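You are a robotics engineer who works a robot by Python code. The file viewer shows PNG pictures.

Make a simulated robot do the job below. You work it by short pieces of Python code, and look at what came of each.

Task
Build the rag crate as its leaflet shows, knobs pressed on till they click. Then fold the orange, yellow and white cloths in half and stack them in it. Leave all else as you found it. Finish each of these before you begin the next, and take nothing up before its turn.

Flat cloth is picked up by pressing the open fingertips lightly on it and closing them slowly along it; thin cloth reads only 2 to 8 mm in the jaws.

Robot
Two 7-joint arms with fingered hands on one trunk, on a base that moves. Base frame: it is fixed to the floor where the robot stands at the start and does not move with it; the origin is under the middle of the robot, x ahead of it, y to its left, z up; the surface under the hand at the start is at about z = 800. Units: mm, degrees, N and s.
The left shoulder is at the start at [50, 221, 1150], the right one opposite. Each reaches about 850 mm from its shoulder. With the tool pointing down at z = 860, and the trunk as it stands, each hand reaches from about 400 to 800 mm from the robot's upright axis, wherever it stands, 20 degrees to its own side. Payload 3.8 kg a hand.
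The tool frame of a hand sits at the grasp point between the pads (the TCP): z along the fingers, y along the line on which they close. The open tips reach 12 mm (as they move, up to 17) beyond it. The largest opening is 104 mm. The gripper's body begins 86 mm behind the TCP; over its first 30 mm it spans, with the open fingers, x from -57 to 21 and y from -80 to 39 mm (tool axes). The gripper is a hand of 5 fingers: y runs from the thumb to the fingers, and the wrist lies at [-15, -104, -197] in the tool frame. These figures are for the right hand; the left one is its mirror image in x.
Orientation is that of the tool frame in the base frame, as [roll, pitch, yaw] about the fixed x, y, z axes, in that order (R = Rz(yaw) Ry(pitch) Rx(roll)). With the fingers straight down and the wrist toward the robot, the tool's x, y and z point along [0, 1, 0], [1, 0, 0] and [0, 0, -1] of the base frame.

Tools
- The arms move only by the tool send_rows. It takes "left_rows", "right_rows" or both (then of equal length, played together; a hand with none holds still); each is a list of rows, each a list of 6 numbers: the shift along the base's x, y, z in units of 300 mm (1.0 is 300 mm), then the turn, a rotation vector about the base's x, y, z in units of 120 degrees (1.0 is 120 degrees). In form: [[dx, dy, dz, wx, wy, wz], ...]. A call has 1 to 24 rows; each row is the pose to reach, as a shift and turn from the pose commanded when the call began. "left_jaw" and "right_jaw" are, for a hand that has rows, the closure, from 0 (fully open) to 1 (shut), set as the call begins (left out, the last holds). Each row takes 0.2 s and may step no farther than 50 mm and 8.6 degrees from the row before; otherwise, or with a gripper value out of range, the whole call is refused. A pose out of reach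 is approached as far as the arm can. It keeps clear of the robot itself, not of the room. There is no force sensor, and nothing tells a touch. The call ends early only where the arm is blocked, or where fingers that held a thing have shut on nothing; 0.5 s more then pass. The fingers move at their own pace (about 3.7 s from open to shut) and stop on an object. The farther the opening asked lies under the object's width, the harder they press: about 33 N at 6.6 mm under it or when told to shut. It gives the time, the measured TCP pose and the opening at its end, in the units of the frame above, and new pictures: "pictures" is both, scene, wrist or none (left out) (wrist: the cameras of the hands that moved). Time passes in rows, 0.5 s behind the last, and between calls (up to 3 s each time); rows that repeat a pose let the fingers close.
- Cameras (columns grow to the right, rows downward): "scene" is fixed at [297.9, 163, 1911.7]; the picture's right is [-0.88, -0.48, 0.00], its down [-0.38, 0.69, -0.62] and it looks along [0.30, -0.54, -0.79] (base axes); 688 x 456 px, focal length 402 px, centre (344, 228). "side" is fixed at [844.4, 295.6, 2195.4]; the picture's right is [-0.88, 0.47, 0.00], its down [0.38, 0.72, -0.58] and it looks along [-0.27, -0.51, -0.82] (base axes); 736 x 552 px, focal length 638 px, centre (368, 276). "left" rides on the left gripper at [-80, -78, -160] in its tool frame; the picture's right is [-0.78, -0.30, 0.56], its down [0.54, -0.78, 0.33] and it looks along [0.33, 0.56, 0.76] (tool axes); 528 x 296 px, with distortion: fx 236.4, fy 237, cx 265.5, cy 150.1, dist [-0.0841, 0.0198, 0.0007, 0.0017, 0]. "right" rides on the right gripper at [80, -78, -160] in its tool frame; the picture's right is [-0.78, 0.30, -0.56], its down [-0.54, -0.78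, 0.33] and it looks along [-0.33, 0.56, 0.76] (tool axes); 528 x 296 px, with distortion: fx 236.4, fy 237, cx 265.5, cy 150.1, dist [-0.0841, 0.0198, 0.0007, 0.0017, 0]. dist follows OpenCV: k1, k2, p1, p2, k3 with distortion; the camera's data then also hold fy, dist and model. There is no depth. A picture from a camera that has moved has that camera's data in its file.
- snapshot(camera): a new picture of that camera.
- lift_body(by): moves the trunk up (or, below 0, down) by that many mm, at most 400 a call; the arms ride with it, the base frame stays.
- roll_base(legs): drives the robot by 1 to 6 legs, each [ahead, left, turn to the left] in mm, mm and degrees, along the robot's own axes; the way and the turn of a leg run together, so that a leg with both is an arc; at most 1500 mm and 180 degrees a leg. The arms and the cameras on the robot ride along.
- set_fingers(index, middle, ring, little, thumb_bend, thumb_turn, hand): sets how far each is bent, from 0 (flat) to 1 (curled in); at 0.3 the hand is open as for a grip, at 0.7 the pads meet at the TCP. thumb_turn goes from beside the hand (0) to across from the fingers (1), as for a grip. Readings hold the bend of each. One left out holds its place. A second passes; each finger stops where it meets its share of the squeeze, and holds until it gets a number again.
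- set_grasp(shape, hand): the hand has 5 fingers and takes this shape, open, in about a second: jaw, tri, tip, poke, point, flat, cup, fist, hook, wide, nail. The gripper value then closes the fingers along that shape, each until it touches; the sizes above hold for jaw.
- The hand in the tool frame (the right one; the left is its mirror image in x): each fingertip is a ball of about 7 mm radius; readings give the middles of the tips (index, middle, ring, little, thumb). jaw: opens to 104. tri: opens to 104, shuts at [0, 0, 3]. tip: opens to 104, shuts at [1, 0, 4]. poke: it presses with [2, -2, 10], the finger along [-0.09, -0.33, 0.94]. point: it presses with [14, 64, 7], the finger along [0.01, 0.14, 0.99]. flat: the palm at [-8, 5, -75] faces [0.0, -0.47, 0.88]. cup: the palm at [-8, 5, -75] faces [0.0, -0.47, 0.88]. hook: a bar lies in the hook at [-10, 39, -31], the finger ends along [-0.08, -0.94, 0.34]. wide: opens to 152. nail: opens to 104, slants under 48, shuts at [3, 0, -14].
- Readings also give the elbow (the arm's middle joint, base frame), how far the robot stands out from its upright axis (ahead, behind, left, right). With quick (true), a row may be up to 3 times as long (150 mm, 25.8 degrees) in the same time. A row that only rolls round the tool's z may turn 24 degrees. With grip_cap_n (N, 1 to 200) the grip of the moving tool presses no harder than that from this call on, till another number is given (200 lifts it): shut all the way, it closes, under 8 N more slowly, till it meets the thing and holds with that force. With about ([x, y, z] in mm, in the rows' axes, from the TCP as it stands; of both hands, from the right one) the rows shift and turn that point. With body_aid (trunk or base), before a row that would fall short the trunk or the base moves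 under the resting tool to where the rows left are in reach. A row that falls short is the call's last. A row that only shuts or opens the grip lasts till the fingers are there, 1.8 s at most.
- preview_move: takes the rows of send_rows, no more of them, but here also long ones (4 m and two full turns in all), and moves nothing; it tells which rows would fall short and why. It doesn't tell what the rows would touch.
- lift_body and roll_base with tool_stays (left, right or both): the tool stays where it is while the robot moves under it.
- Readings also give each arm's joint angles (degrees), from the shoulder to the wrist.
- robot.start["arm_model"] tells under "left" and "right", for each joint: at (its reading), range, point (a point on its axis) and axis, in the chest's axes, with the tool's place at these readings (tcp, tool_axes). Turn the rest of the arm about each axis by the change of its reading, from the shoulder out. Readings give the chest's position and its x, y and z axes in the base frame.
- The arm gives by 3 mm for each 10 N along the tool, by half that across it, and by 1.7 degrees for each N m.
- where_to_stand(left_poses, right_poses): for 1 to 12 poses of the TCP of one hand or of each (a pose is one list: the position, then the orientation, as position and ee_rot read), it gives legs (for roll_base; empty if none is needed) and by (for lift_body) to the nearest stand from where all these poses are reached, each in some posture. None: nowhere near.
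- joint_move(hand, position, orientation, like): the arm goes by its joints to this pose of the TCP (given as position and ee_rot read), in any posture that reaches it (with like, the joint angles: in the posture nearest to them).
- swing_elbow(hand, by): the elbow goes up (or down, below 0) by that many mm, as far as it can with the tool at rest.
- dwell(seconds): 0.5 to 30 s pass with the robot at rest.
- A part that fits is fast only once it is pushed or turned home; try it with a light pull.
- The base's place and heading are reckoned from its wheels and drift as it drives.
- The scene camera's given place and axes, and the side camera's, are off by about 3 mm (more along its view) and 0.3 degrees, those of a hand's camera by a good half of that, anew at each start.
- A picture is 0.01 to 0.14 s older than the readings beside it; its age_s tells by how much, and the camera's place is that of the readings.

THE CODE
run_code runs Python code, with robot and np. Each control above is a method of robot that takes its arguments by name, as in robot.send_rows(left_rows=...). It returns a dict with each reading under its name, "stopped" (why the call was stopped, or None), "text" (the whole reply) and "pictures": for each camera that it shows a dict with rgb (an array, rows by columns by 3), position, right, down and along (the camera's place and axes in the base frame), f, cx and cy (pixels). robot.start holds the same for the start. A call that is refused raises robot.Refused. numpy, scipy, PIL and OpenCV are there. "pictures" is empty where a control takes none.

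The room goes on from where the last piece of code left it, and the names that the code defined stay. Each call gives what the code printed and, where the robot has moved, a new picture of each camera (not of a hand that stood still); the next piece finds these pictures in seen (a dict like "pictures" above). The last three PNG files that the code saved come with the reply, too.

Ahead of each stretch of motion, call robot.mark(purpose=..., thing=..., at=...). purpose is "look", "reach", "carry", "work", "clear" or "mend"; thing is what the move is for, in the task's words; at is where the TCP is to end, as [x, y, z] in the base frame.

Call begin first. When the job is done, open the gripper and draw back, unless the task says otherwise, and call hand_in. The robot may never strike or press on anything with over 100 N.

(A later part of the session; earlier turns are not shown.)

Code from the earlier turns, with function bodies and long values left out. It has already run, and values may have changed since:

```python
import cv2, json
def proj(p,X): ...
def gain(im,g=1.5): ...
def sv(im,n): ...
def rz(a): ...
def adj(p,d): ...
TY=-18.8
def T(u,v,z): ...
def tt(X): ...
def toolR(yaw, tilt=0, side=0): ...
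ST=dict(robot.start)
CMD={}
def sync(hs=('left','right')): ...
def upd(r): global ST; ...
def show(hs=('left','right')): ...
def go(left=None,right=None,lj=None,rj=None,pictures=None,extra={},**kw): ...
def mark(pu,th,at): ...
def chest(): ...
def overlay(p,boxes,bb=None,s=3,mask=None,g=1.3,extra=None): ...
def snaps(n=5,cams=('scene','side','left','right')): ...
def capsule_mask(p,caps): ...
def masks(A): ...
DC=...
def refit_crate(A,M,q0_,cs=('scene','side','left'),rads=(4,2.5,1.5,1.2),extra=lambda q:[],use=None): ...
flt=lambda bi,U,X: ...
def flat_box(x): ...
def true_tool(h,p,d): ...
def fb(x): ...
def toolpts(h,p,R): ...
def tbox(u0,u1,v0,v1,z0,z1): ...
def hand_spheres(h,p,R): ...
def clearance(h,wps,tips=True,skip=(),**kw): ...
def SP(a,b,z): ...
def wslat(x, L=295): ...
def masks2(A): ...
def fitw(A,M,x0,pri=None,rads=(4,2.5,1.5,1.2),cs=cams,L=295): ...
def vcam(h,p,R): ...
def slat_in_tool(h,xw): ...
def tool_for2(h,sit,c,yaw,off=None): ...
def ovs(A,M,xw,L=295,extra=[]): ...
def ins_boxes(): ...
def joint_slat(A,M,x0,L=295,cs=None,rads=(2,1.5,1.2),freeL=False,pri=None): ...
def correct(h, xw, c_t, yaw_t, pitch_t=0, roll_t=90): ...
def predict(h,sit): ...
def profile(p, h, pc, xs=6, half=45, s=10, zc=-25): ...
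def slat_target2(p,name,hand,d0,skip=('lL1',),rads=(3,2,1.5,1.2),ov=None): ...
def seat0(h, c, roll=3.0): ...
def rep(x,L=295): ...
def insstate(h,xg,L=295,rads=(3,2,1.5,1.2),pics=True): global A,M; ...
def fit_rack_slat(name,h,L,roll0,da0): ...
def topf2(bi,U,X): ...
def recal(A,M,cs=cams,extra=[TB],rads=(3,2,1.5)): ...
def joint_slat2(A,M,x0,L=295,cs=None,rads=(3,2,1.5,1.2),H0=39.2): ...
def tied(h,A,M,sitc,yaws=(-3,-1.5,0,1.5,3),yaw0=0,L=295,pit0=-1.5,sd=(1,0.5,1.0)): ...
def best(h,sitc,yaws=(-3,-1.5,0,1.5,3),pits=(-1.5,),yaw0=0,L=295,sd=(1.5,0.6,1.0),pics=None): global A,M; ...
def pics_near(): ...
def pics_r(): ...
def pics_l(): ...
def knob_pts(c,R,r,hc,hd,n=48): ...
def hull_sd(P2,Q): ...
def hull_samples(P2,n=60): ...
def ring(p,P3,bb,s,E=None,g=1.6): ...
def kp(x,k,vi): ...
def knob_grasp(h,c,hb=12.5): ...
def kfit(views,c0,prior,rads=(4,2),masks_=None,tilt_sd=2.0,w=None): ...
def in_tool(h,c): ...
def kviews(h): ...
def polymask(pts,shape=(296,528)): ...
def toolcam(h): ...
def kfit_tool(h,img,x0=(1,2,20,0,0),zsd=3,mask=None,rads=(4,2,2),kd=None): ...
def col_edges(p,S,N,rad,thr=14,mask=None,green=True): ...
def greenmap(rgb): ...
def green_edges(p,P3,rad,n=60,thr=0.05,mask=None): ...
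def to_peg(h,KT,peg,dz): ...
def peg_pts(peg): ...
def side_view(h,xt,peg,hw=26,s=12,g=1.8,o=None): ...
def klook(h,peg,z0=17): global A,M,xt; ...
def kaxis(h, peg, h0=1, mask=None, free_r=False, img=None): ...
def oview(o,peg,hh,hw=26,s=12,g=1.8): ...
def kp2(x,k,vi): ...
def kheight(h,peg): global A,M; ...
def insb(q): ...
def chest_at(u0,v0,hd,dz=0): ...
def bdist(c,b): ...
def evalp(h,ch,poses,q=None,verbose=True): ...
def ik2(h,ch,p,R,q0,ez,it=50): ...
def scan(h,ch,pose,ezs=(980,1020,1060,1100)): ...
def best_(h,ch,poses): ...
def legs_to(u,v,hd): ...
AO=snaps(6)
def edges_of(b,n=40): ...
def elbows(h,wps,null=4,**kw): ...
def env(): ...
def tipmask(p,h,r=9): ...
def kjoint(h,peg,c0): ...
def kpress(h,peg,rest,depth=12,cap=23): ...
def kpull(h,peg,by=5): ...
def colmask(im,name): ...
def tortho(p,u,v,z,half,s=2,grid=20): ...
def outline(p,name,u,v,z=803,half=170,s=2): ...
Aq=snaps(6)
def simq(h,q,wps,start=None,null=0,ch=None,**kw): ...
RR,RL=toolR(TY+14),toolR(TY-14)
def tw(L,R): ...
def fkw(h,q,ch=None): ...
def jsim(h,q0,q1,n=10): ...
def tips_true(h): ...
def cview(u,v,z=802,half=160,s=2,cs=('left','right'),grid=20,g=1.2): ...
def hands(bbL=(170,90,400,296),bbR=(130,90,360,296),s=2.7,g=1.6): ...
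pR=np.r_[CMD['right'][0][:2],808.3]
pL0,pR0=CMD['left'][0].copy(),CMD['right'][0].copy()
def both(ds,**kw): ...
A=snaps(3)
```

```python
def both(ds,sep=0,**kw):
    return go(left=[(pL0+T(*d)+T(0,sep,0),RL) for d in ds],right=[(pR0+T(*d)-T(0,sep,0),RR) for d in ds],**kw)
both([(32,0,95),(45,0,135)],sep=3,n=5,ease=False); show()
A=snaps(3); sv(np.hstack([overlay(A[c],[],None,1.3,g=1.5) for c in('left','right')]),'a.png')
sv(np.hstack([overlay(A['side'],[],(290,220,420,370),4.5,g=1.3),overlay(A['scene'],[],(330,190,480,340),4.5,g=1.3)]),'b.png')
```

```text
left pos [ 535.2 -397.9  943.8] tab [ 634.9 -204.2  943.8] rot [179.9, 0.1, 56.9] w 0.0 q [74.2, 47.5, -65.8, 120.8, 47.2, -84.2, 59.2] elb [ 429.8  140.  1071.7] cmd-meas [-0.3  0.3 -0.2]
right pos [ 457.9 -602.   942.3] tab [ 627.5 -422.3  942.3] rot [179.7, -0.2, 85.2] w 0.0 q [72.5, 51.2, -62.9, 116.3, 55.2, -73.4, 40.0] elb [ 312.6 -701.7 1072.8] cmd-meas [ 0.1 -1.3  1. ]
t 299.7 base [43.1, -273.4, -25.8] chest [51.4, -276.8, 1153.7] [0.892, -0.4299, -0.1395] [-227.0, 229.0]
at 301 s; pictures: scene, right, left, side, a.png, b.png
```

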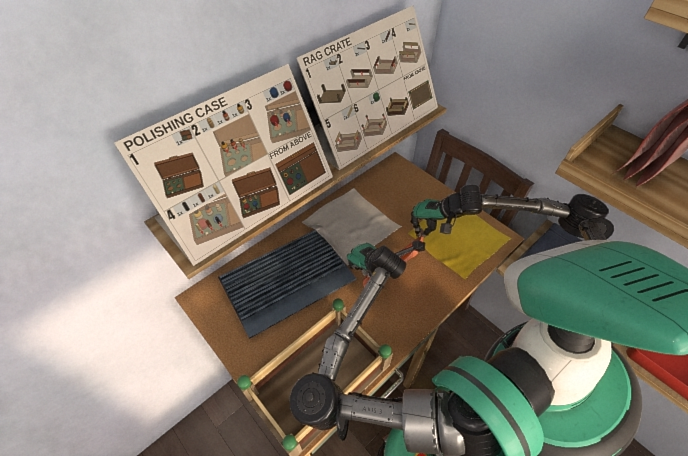

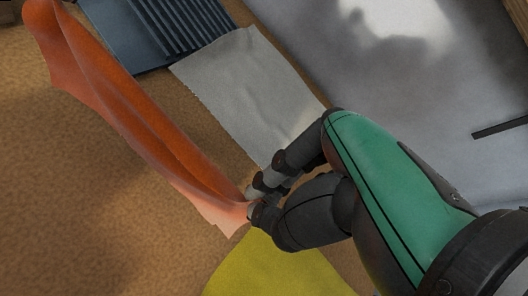

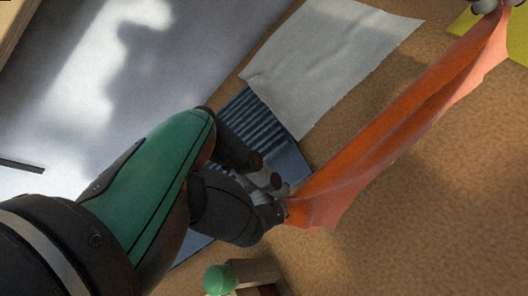

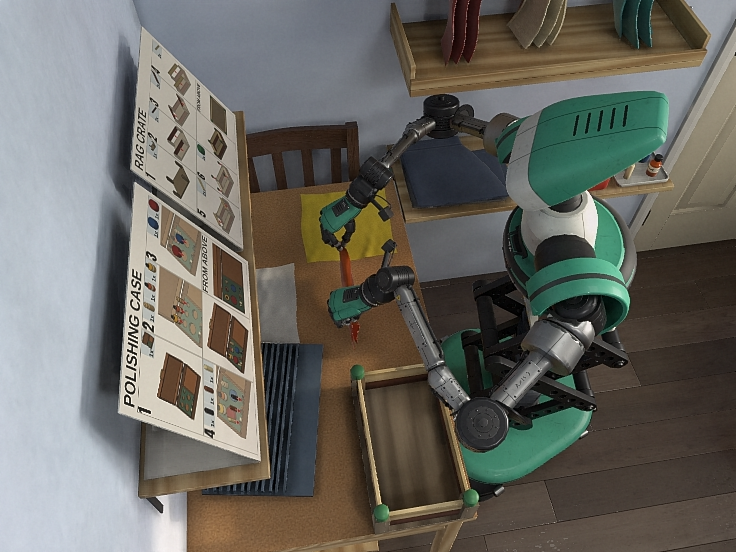

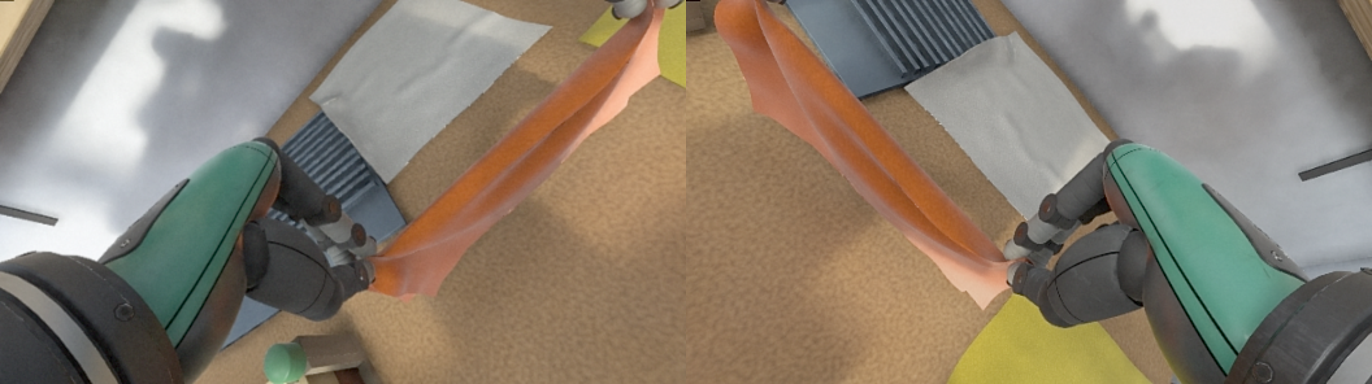

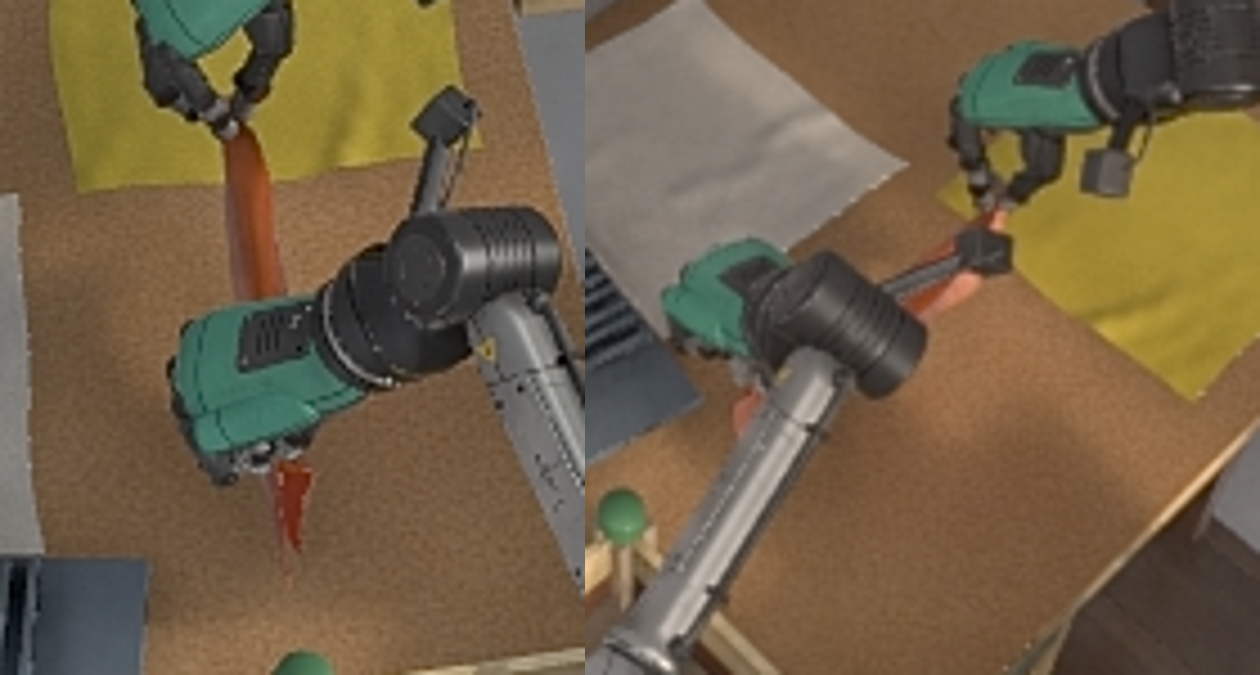

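```python
def vortho(p,u,v,z,hv,hz,s=2.5,grid=20,g=1.4):
    nv,nz=int(2*hv*s),int(2*hz*s); vv=v+hv-(np.arange(nv)+.5)/s; zz=z+hz-(np.arange(nz)+.5)/s
    Z,V=np.meshgrid(zz,vv,indexing='ij'); X=np.c_[np.full(Z.size,u),V.ravel(),Z.ravel()]@rz(TY).T
    uv=(proj(p,X)-.5).astype(np.float32); im=gain(cv2.remap(p['rgb'],uv[:,0].reshape(nz,nv),uv[:,1].reshape(nz,nv),cv2.INTER_CUBIC),g); o=im.copy()
    for zg in np.arange(np.ceil((z-hz)/grid)*grid,z+hz,grid):
        cv2.line(o,(0,int((z+hz-zg)*s)),(nv,int((z+hz-zg)*s)),(0,255,255),1); cv2.putText(im,'%d'%zg,(0,int((z+hz-zg)*s)),0,.4,(255,255,255),1)
    return cv2.addWeighted(im,.75,o,.25,0)
print([np.round(tt(t),1) for h in('left','right') for t in tips_true(h)])
sv(np.vstack([vortho(adj(A['left'],DC['left']),622,-315,875,170,85,3),vortho(adj(A['right'],DC['right']),616,-315,875,170,85,3)]),'a.png')
sv(np.vstack([overlay(A['left'],[],(250,0,528,260),3,g=1.4)]),'b.png');sv(np.vstack([overlay(A['right'],[],(0,0,278,260),3,g=1.4)]),'c.png')
```

```text
[array([ 630.7, -215.3,  944.8]), array([ 635.3, -198.2,  943.8]), array([ 621.3, -206.3,  944.9]), array([ 621.9, -413.5,  938.2]), array([ 625.3, -429.3,  937.6]), array([ 613.1, -425.4,  939. ])]
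at 301 s; pictures: a.png, b.png, c.png
```

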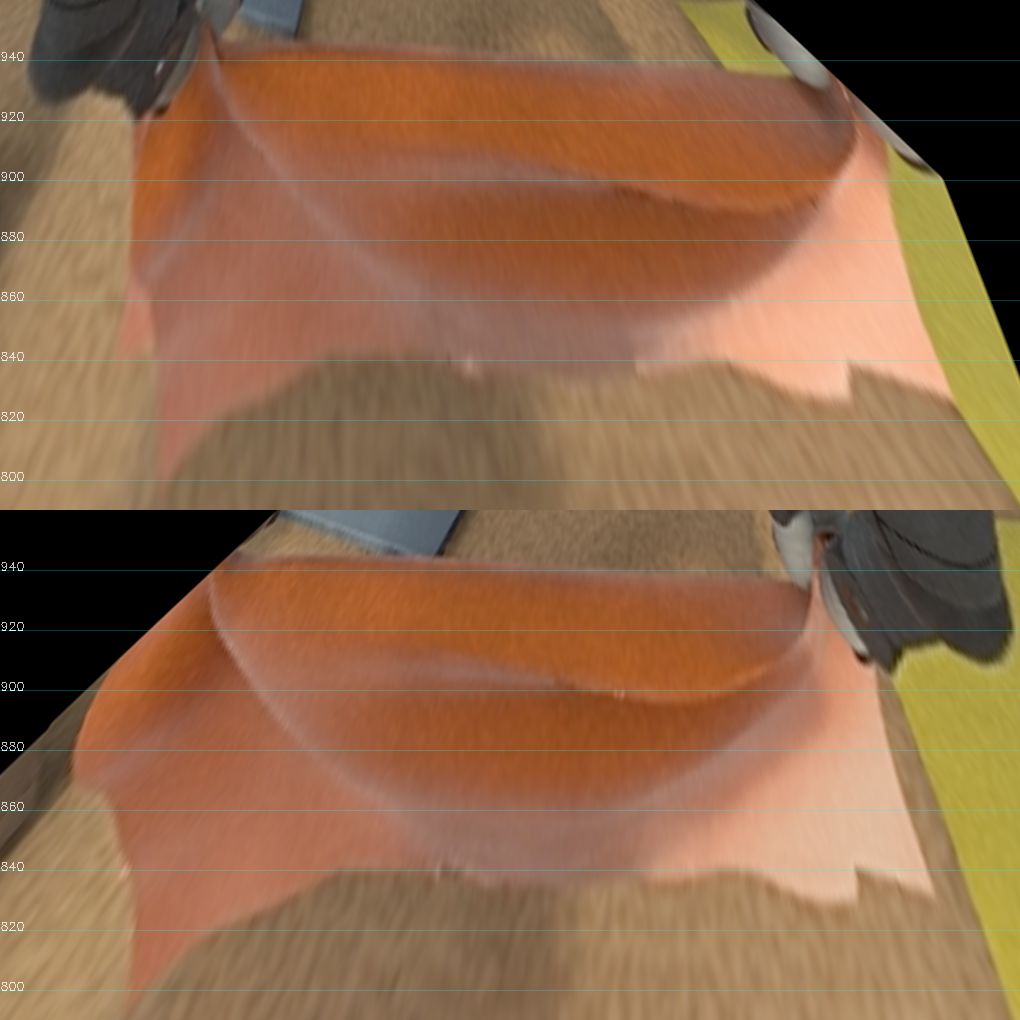

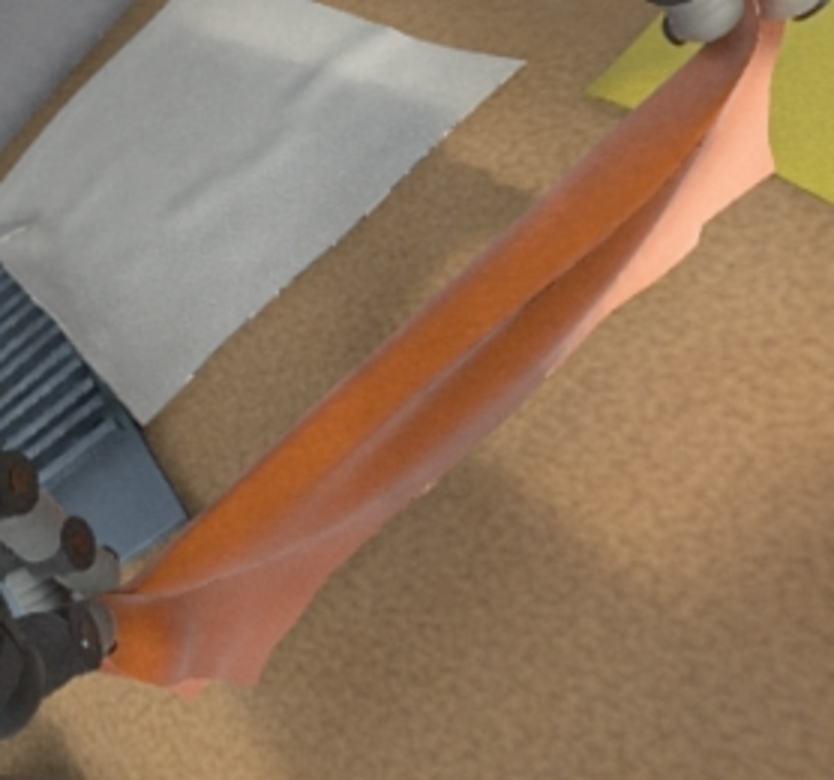

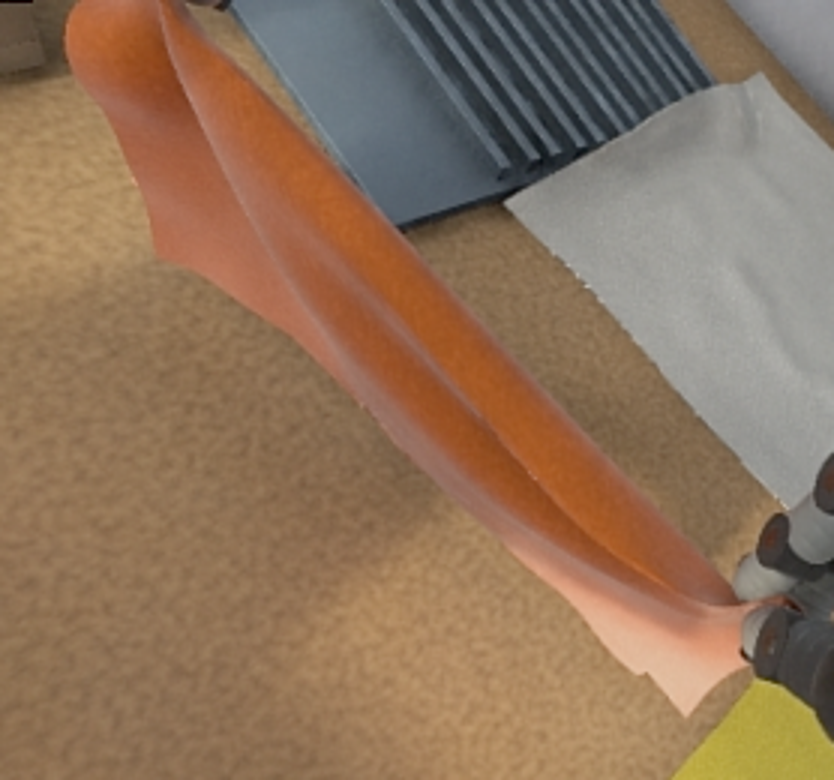

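```python
lay=[(70,0,127),(78,0,113),(68,0,100),(25,0,58),(-18,0,17),(-33,0,7)]
for h,p0,R_,sg in(('left',pL0,RL,1),('right',pR0,RR,-1)): print(h,simq(h,ST[h+'_joint angles'],[(p0+T(*d)+T(0,3*sg,0),R_) for d in lay])[1])
mark('work','orange cloth',pL0+T(-33,0,7))
both(lay,sep=3,step=17); show()
A=snaps(3); sv(np.hstack([overlay(A[c],[],None,1.3,g=1.5) for c in('left','right')]),'a.png'); sv(cview(600,-320,z=804,cs=('side','scene')),'b.png')
```

```text
left margin 14 clear 278 elbow z 1024..1069 end [ 391.  158. 1024.] q [ 59.  51. -77. 130.  25. -78.  72.]
right margin 17 clear 65 elbow z 1042..1070 end [ 252. -723. 1042.] q [ 56.  60. -71. 127.  35. -61.  51.]
left pos [ 461.5 -372.5  816.3] tab [ 556.9 -203.9  816.3] rot [179.8, 0.2, 56.9] w 0.0 q [57.5, 51.3, -76.3, 129.7, 24.4, -77.4, 71.3] elb [ 387.7  158.5 1022. ] cmd-meas [-0.4  0.  -0.7]
right pos [ 383.9 -577.   814.4] tab [ 549.4 -422.5  814.4] rot [179.7, 0.0, 85.3] w 0.0 q [53.7, 59.8, -69.4, 126.9, 34.1, -61.6, 50.4] elb [ 250. -722. 1038.] cmd-meas [ 0.3 -1.2  0.9]
t 304.1 base [43.1, -273.4, -25.8] chest [50.7, -276.6, 1154.8] [0.8923, -0.43, -0.1378] [-227.0, 229.0]
at 304 s; pictures: scene, right, left, side, a.png, b.png
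```

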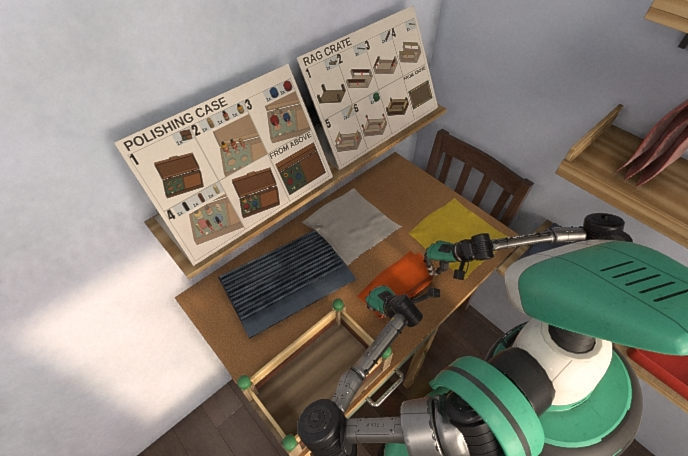

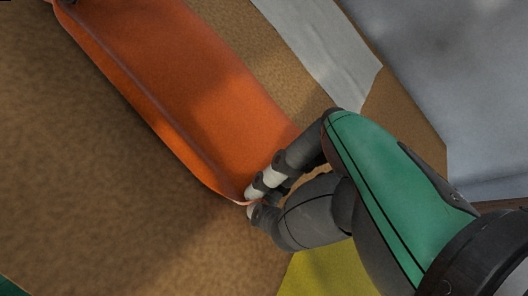

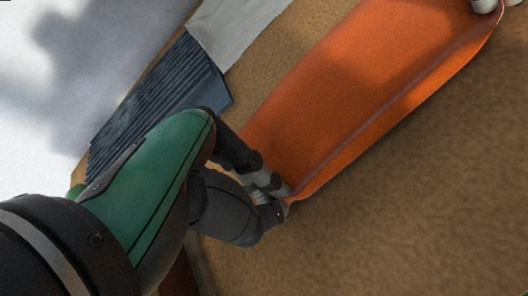

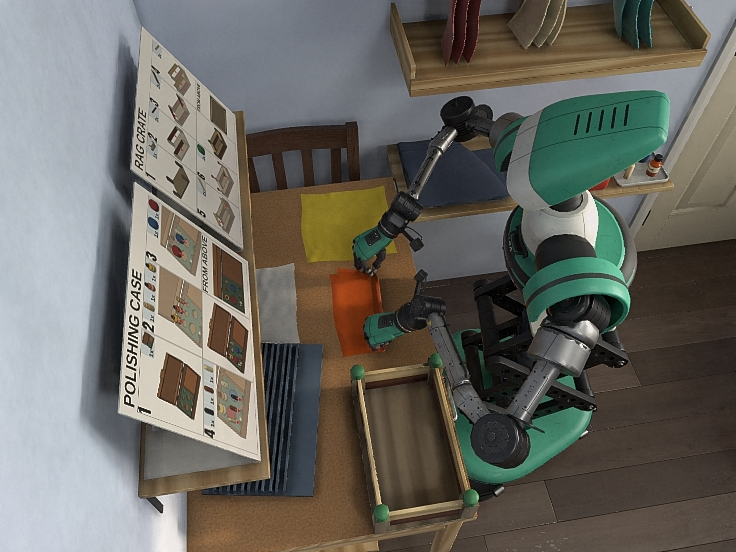

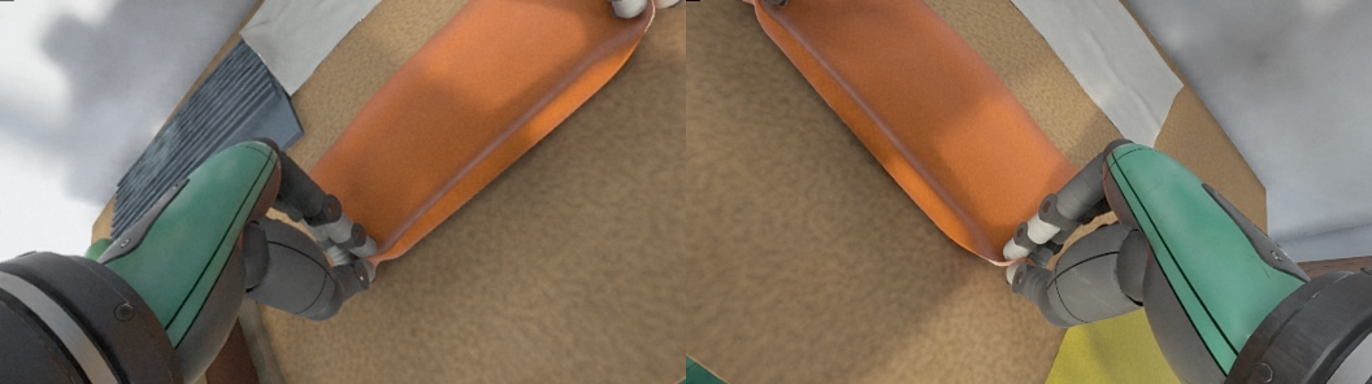

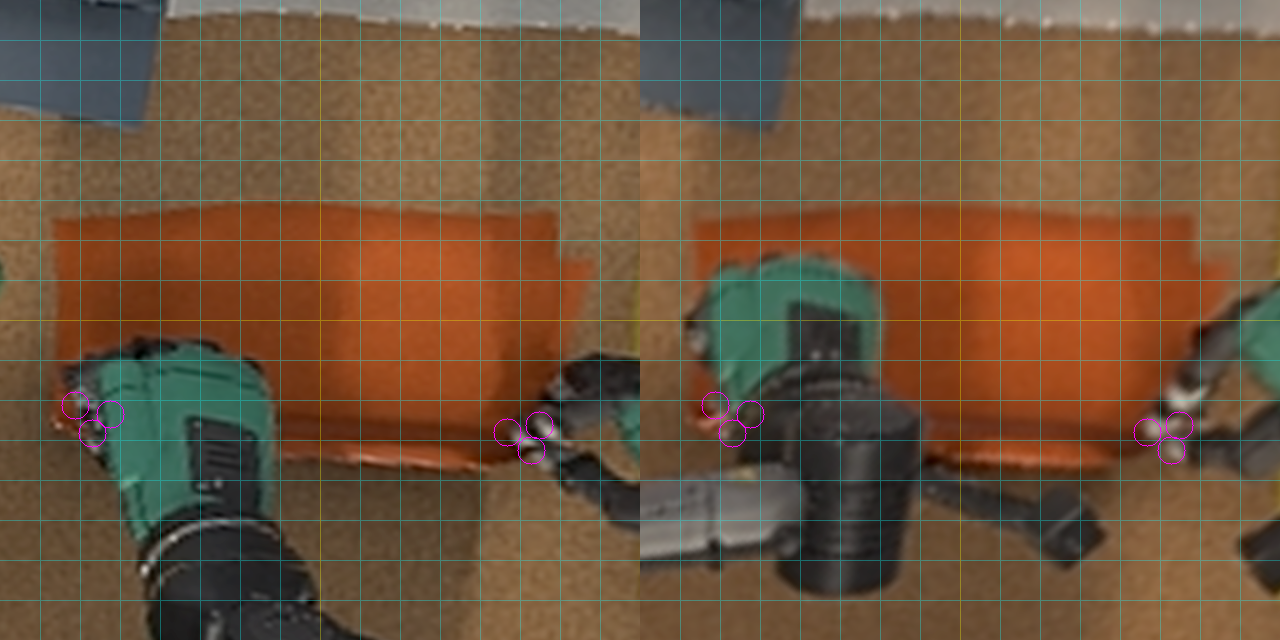

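```python
mark('clear','orange cloth',pL0+T(-45,0,50))
both([(-41,0,8),(-47,0,13),(-49,0,24),(-45,0,55)],sep=3,n=5,ease=False,lj=1-26/104,rj=1-26/104); show()
A=snaps(3); sv(np.hstack([overlay(A[c],[],None,1.3,g=1.5) for c in('left','right')]),'a.png'); sv(cview(600,-320,z=805,cs=('left','right')),'b.png'); sv(cview(600,-320,z=805,cs=('side','scene')),'c.png')
```

```text
left pos [ 450.  -368.1  863.5] tab [ 544.6 -203.4  863.5] rot [179.9, 0.2, 56.8] w 28.0 q [61.8, 52.5, -73.1, 135.7, 31.0, -83.7, 71.4] elb [ 394.9  161.8 1037.2] cmd-meas [-0.3 -0.5  0.1]
right pos [ 372.5 -573.2  862.2] tab [ 537.3 -422.6  862.2] rot [179.8, 0.0, 85.2] w 27.2 q [58.7, 62.9, -67.2, 133.2, 40.9, -66.7, 50.8] elb [ 247.9 -731.1 1057.9] cmd-meas [ 0.3 -1.1  1.1]
t 305.5 base [43.1, -273.4, -25.8] chest [51.5, -276.6, 1154.2] [0.8921, -0.4299, -0.1391] [-227.0, 229.0]
at 305 s; pictures: scene, right, left, side, a.png, b.png, c.png
```

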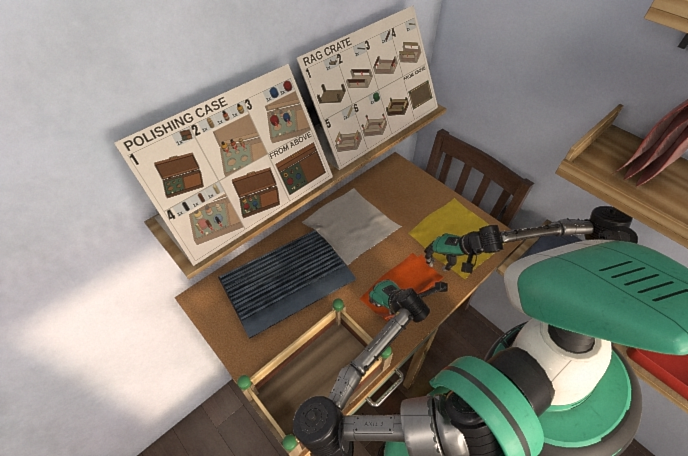

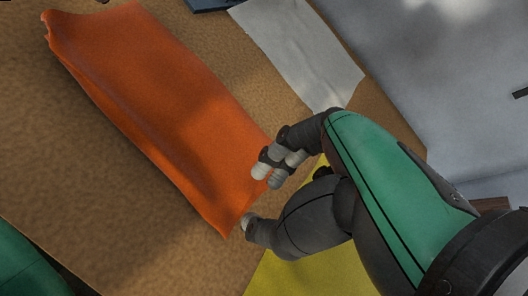

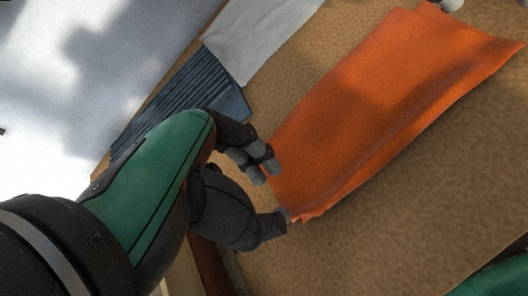

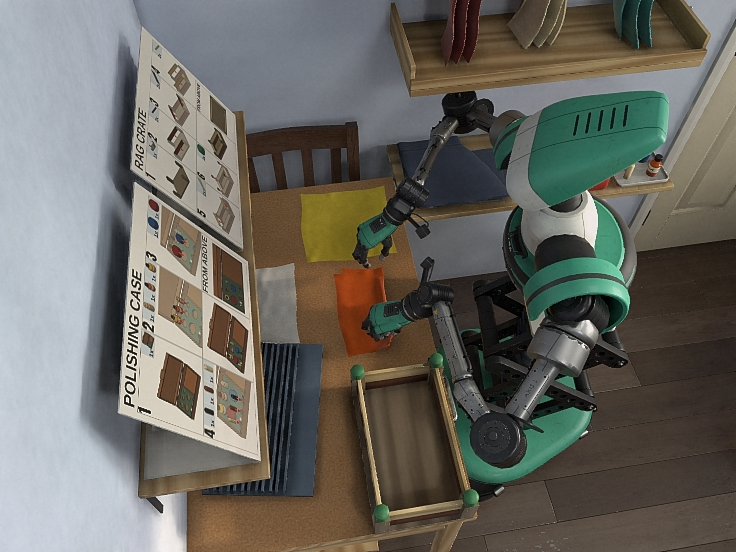

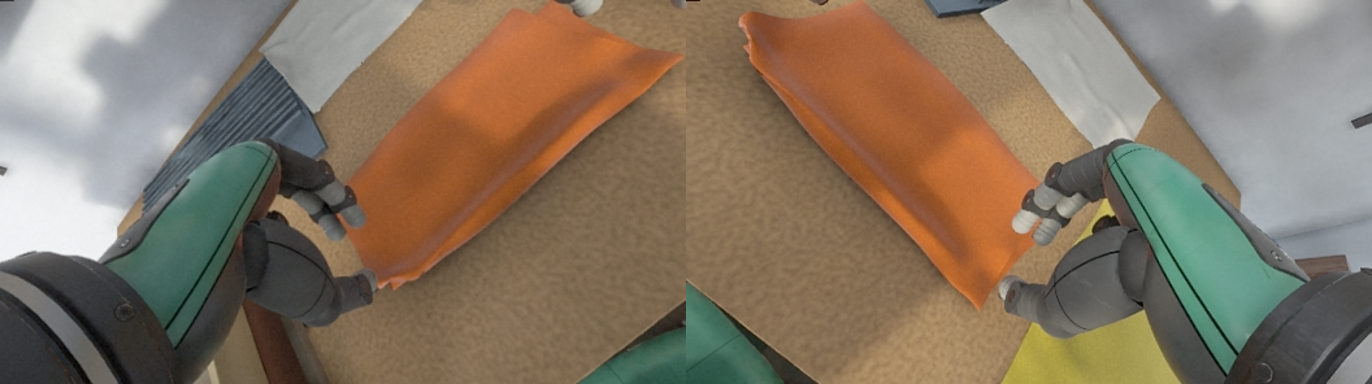

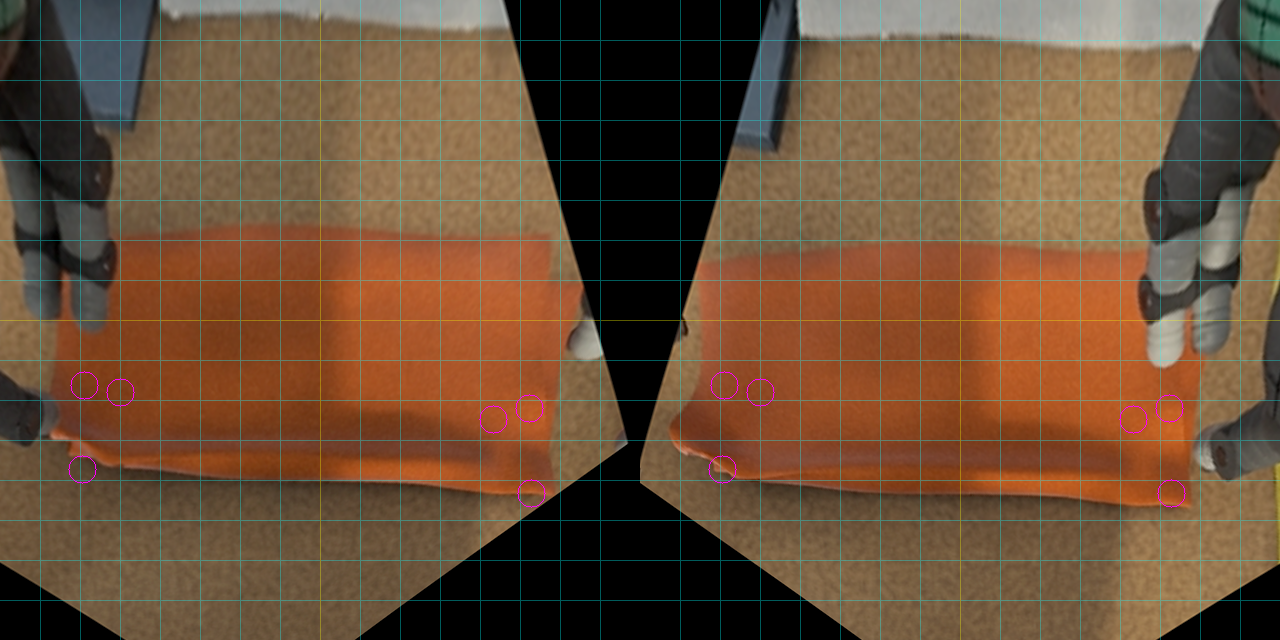

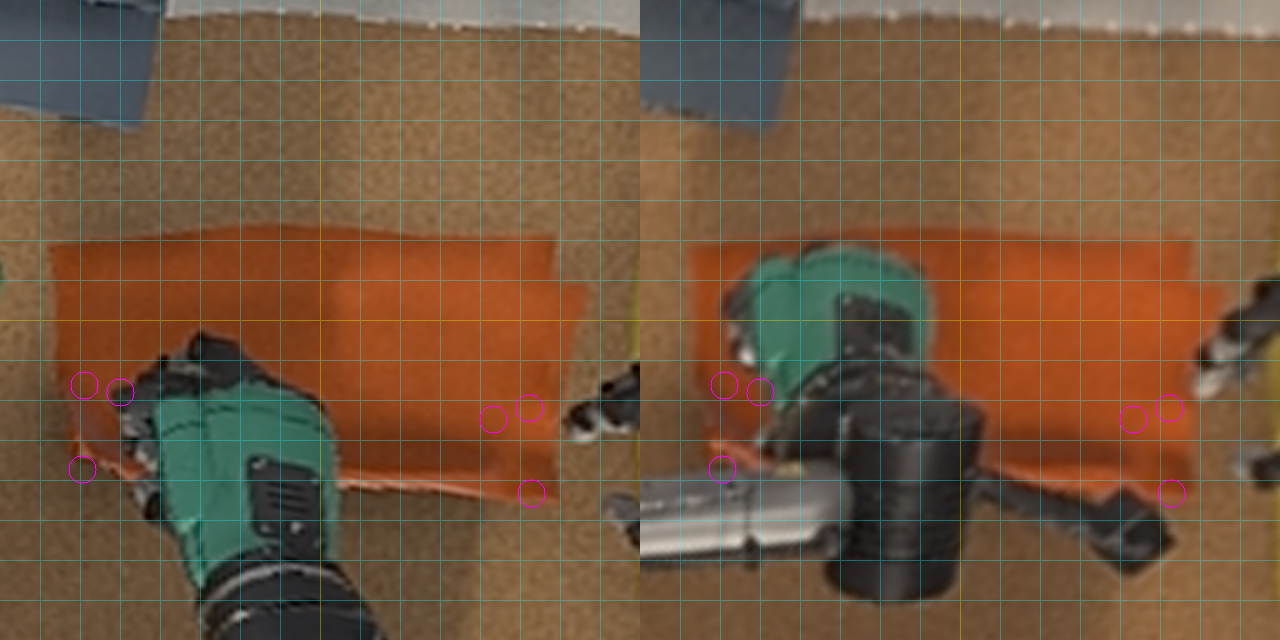

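```python
ps=adj(A['side'],DC['side']); pc=adj(A['scene'],DC['scene'])
sv(np.hstack([tortho(adj(AO['scene'],DC['scene']),580,-610,802,160,2),tortho(adj(Aq['side'],DC['side']),580,-610,802,160,2)]),'a.png')
def plan2(uL,vL,uR,vR,ds,RL_=None,RR_=None):
    return [(T(uL+d[0],vL+d[1],810+d[2]),RL_ if RL_ is not None else RL) for d in ds],[(T(uR+d[0],vR+d[1],810+d[2]),RR_ if RR_ is not None else RR) for d in ds]
ds=[(0,0,45),(0,0,0),(20,0,55),(75,0,130),(70,0,100),(-30,0,7),(-40,0,55)]
WL,WR=plan2(590,-503,581,-713,ds)
WL=[(T(575,-350,875),RL)]+WL; WR=[(T(565,-570,875),RR)]+WR
for st in[None,(129,-245,-17),(129,-245,-25),(110,-260,-17)]:
    ch=chest() if st is None else chest_at(*st); print(st)
    for h,W in(('left',WL),('right',WR)):
        q=ST[h+'_joint angles']
        if st is not None:
            b=ST['robot x, y, heading']; Rr=rz(TY+st[2]-b[2]); start=(T(st[0],st[1],0)+Rr@(CMD[h][0]-[b[0],b[1],0]),Rr@CMD[h][1]); W=W[1:]; print('   start',np.round(tt(start[0])))
        else: start=None
        for nl in(0,):
            print('  ',h,nl,simq(h,q,W,null=nl,ch=ch,start=start)[1])
```

```text
None
   left 0 margin 10 clear 242 elbow z 1009..1083 end [ 448. -136. 1024.] q [ 71.  -9. -80.  82.  25. -91.  76.]
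   right 0 margin 12 clear -4 elbow z 1071..1155 end [ 128. -762. 1155.] q [ 55.  94. -63. 107.  95. -37. -11.]
(129, -245, -17)
   start [ 545. -277.  864.]
   left 0 margin 14 clear 239 elbow z 1000..1068 end [ 488. -139. 1015.] q [ 69.   3. -77.  93.  24. -97.  81.]
   start [ 501. -492.  863.]
   right 0 margin 16 clear 43 elbow z 1069..1100 end [ 116. -762. 1100.] q [ 61.  75. -62. 101.  86. -48. -10.]
(129, -245, -25)
   start [ 537. -335.  864.]
   left 0 margin 15 clear 219 elbow z 997..1060 end [ 516. -144. 1011.] q [  68.   13.  -75.  100.   25. -100.   85.]
   start [ 463. -541.  863.]
   right 0 margin 18 clear 49 elbow z 1048..1094 end [ 114. -750. 1072.] q [ 66.  60. -63.  93.  82. -53. -12.]
(110, -260, -17)
   start [ 526. -292.  864.]
   left 0 margin 15 clear 243 elbow z 1001..1069 end [ 475. -138. 1016.] q [ 70.   7. -77.  94.  25. -95.  79.]
   start [ 482. -507.  863.]
   right 0 margin 16 clear 49 elbow z 1062..1092 end [ 116. -775. 1091.] q [ 63.  71. -62.  99.  82. -49.  -7.]
at 305 s; pictures: a.png
```

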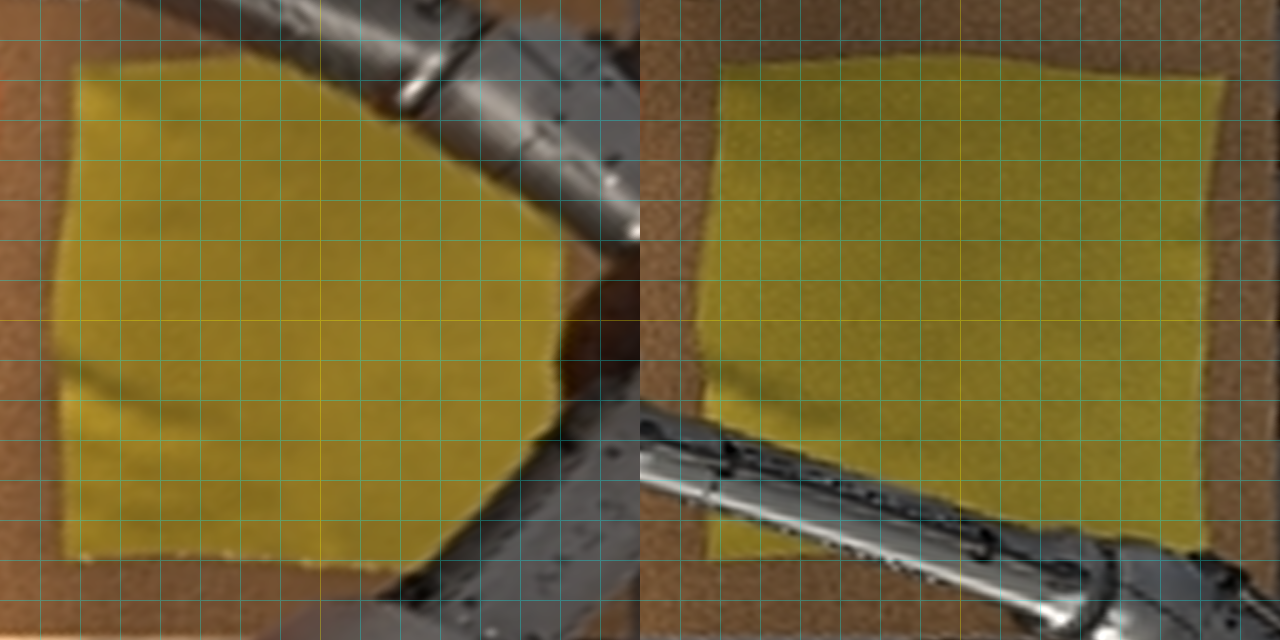

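```python
mark('reach','yellow cloth',T(590,-503,855))
r=upd(robot.roll_base(legs=[[0,0,-12]])); print(r['stopped']); sync(); show()
WL,WR=plan2(590,-501,581,-713,[(0,0,35)])
for h,W in(('left',WL),('right',WR)): print(h,simq(h,ST[h+'_joint angles'],W)[1])
```

```text
None
left pos [ 421.2 -450.9  863.6] tab [ 544.  -291.1  863.6] rot [179.9, 0.2, 44.9] w 28.0 q [61.8, 52.4, -73.2, 135.7, 30.9, -83.8, 71.3] elb [ 472.7   97.7 1037.1] cmd-meas [0. 0. 0.]
right pos [ 302.9 -635.5  862.3] tab [ 491.5 -504.   862.3] rot [179.8, 0.0, 73.3] w 27.2 q [58.6, 63.0, -67.2, 133.2, 40.9, -66.6, 50.7] elb [ 143.8 -745.2 1057.9] cmd-meas [0. 0. 0.]
t 306.6 base [42.3, -268.7, -37.7] chest [50.1, -278.4, 1154.1] [0.7835, -0.6057, -0.1389] [-227.0, 230.0]
left margin 13 clear 259 elbow z 1009..1027 end [ 494. -133. 1014.] q [ 69.   6. -77.  87.  24. -90.  78.]
right margin 14 clear 56 elbow z 1066..1080 end [ 156. -748. 1074.] q [ 65.  62. -64.  88.  83. -49. -13.]
at 307 s; pictures: scene, right, left, side
```

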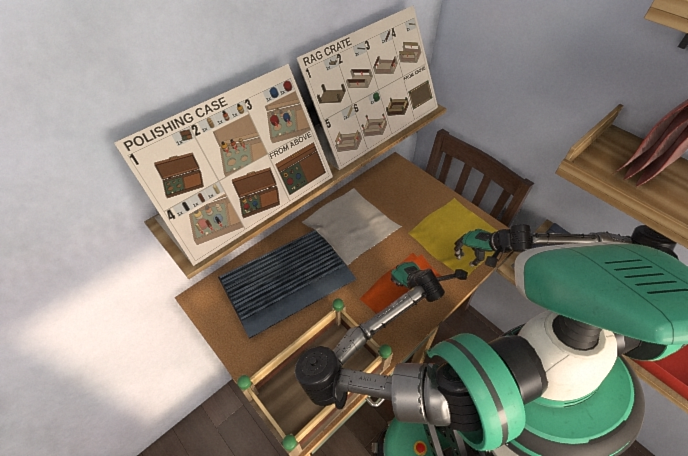

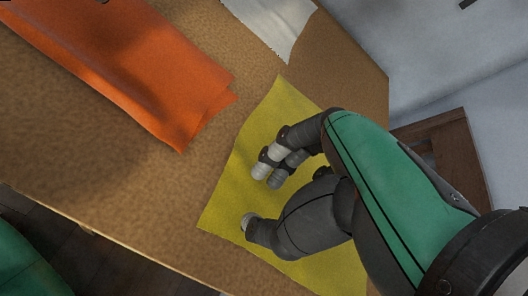

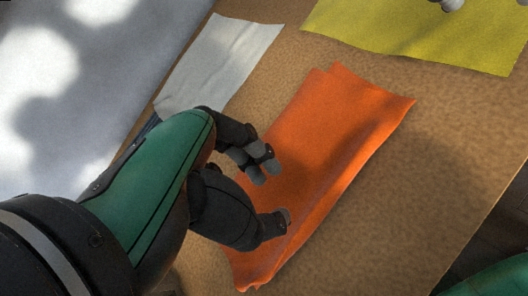

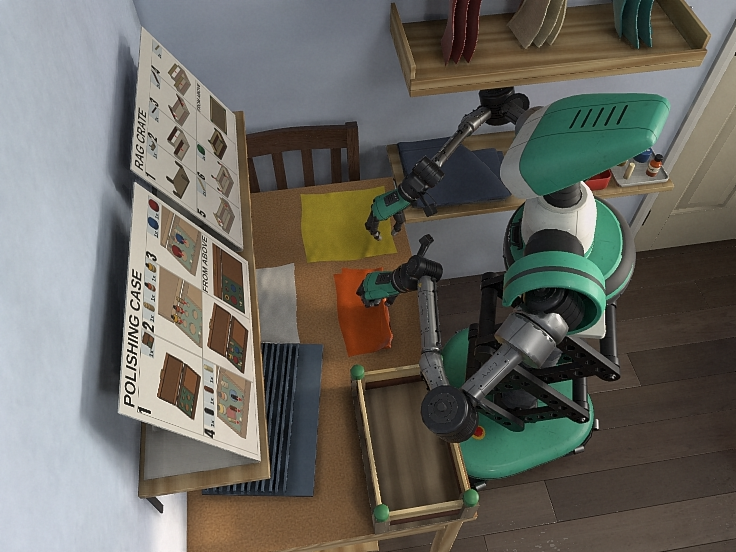

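```python
WL,WR=plan2(590,-500,581,-713,[(0,0,20)])
WL=[(T(580,-455,858),toolR(TY-17))]+WL; WR=[(T(565,-670,857),toolR(TY+11))]+WR
go(left=WL,right=WR,lj=1-36/104,rj=1-36/104); show()
A=snaps(5); sv(cview(580,-610),'a.png'); print([np.round(tt(t),1) for h in('left','right') for t in tips_true(h)])
```

```text
left pos [ 397.2 -662.4  830.1] tab [ 589.5 -499.1  830.1] rot [179.8, -0.1, 57.3] w 36.8 q [67.7, 6.2, -77.2, 86.6, 22.7, -89.2, 78.4] elb [ 489.4 -131.1 1006.9] cmd-meas [ 0.2 -1.1 -0.1]
right pos [ 320.2 -861.8  830.6] tab [ 580.8 -712.6  830.6] rot [180.0, 0.1, 85.0] w 35.4 q [62.1, 61.6, -62.2, 87.6, 81.9, -48.6, -13.3] elb [ 155.6 -745.5 1064.8] cmd-meas [ 0.  -0.4 -0.6]
t 308.6 base [42.3, -268.7, -37.7] chest [49.9, -278.0, 1154.5] [0.784, -0.6051, -0.1383] [-227.0, 230.0]
[array([ 613.2, -517.2,  829.6]), array([ 617.2, -500.4,  828.9]), array([ 564.9, -496.2,  830.2]), array([ 598.9, -696.3,  824.8]), array([ 603.3, -714.2,  825.7]), array([ 552. , -717.6,  826.1])]
at 309 s; pictures: scene, right, left, side, a.png
```

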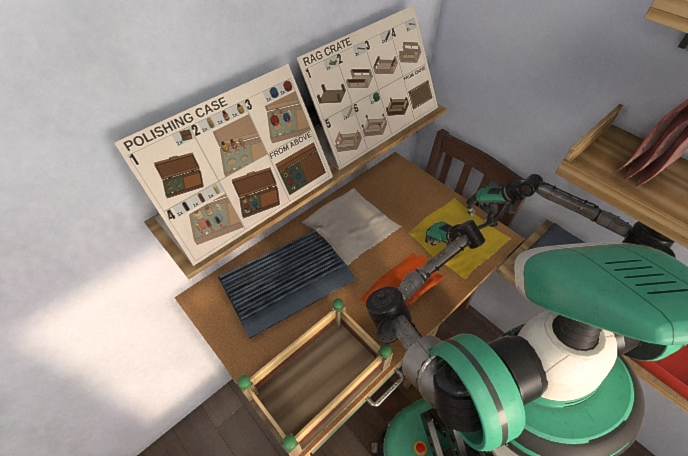

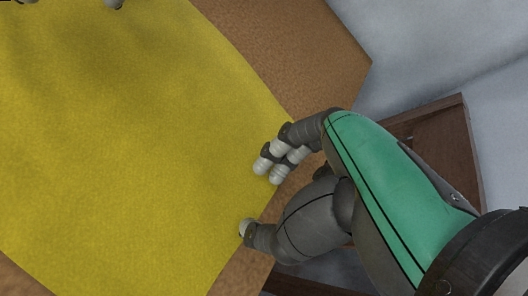

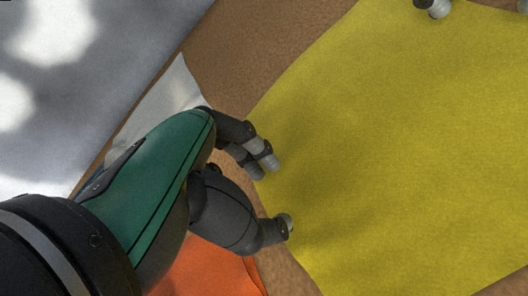

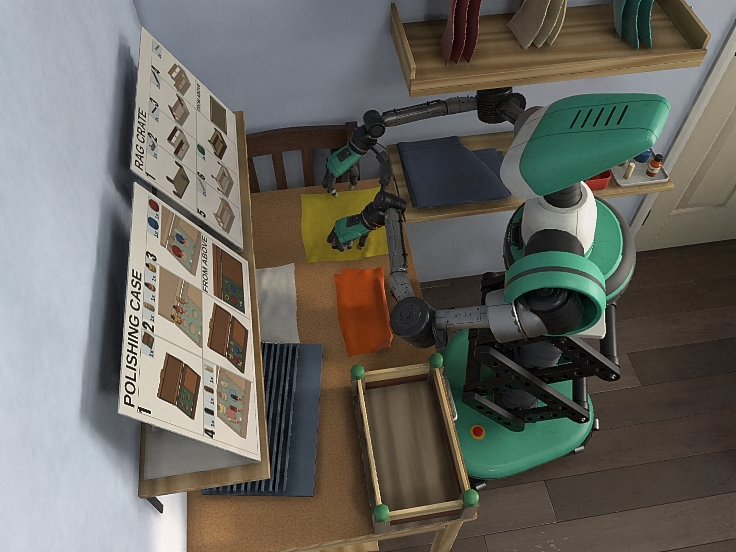

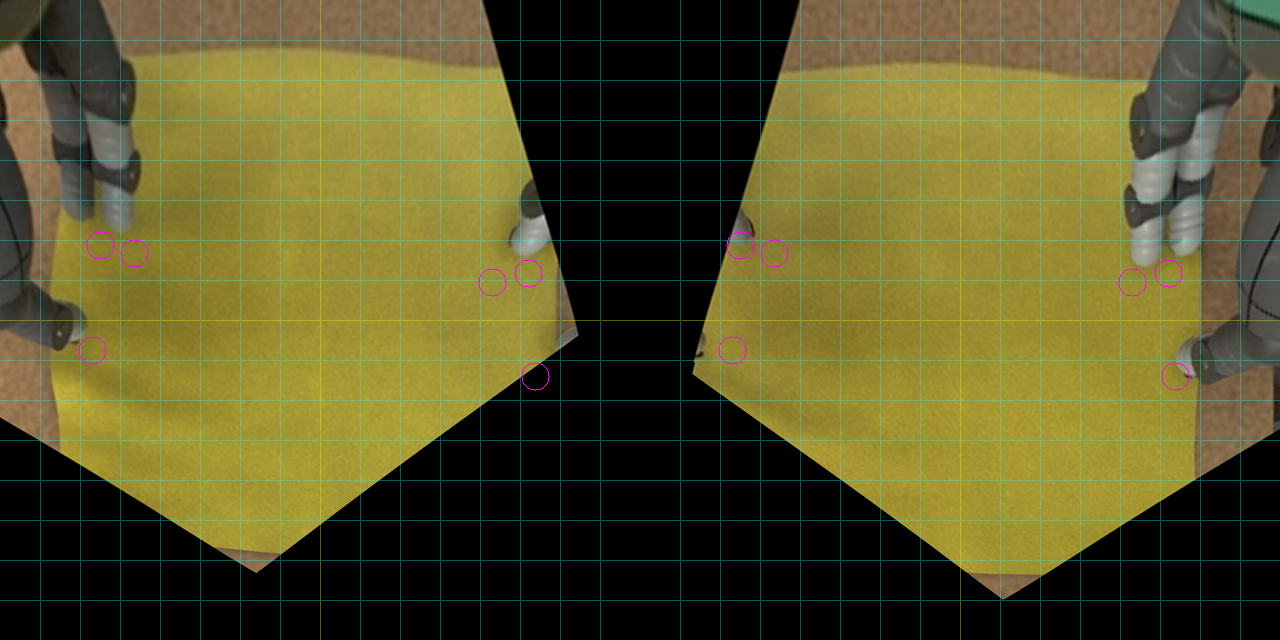

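```python
pL=np.r_[(CMD['left'][0]+T(-1.5,1,0))[:2],808.6]; pR=np.r_[(CMD['right'][0]+T(1.5,-1,0))[:2],808.2]
mark('reach','yellow cloth',pL)
go(left=[(pL+[0,0,8],RL),(pL,RL)],right=[(pR+[0,0,8],RR),(pR,RR)],n=3,ease=False); show(); print(ST['left_fingertips'],ST['right_fingertips'])
```

```text
left pos [ 396.7 -661.4  810.2] tab [ 588.7 -498.3  810.2] rot [179.7, 0.0, 57.3] w 37.0 q [67.0, 6.4, -79.5, 85.3, 22.1, -86.7, 80.0] elb [ 487.8 -129.7 1003. ] cmd-meas [-0.4 -0.6 -1.6]
right pos [ 321.5 -863.2  811.8] tab [ 582.5 -713.5  811.8] rot [180.0, 0.2, 84.9] w 36.0 q [60.7, 60.1, -62.6, 85.4, 81.3, -46.7, -14.4] elb [ 159.9 -742.1 1058.1] cmd-meas [-0.2 -0.4 -3.6]
t 309.6 base [42.3, -268.8, -37.7] chest [49.3, -277.2, 1154.4] [0.7841, -0.6053, -0.1375] [-227.0, 230.0]
[[-8.6, 25.5, 4.2], [8.7, 25.3, 4.9], [24.8, -6.8, -55.7], [36.3, -8.2, -61.4], [0.1, -26.4, 2.8]] [[9.0, 24.5, 4.4], [-9.4, 24.4, 3.6], [-24.7, -7.5, -55.6], [-35.1, -8.4, -62.0], [0.0, -26.2, 3.0]]
at 310 s; pictures: scene, right, left, side
```

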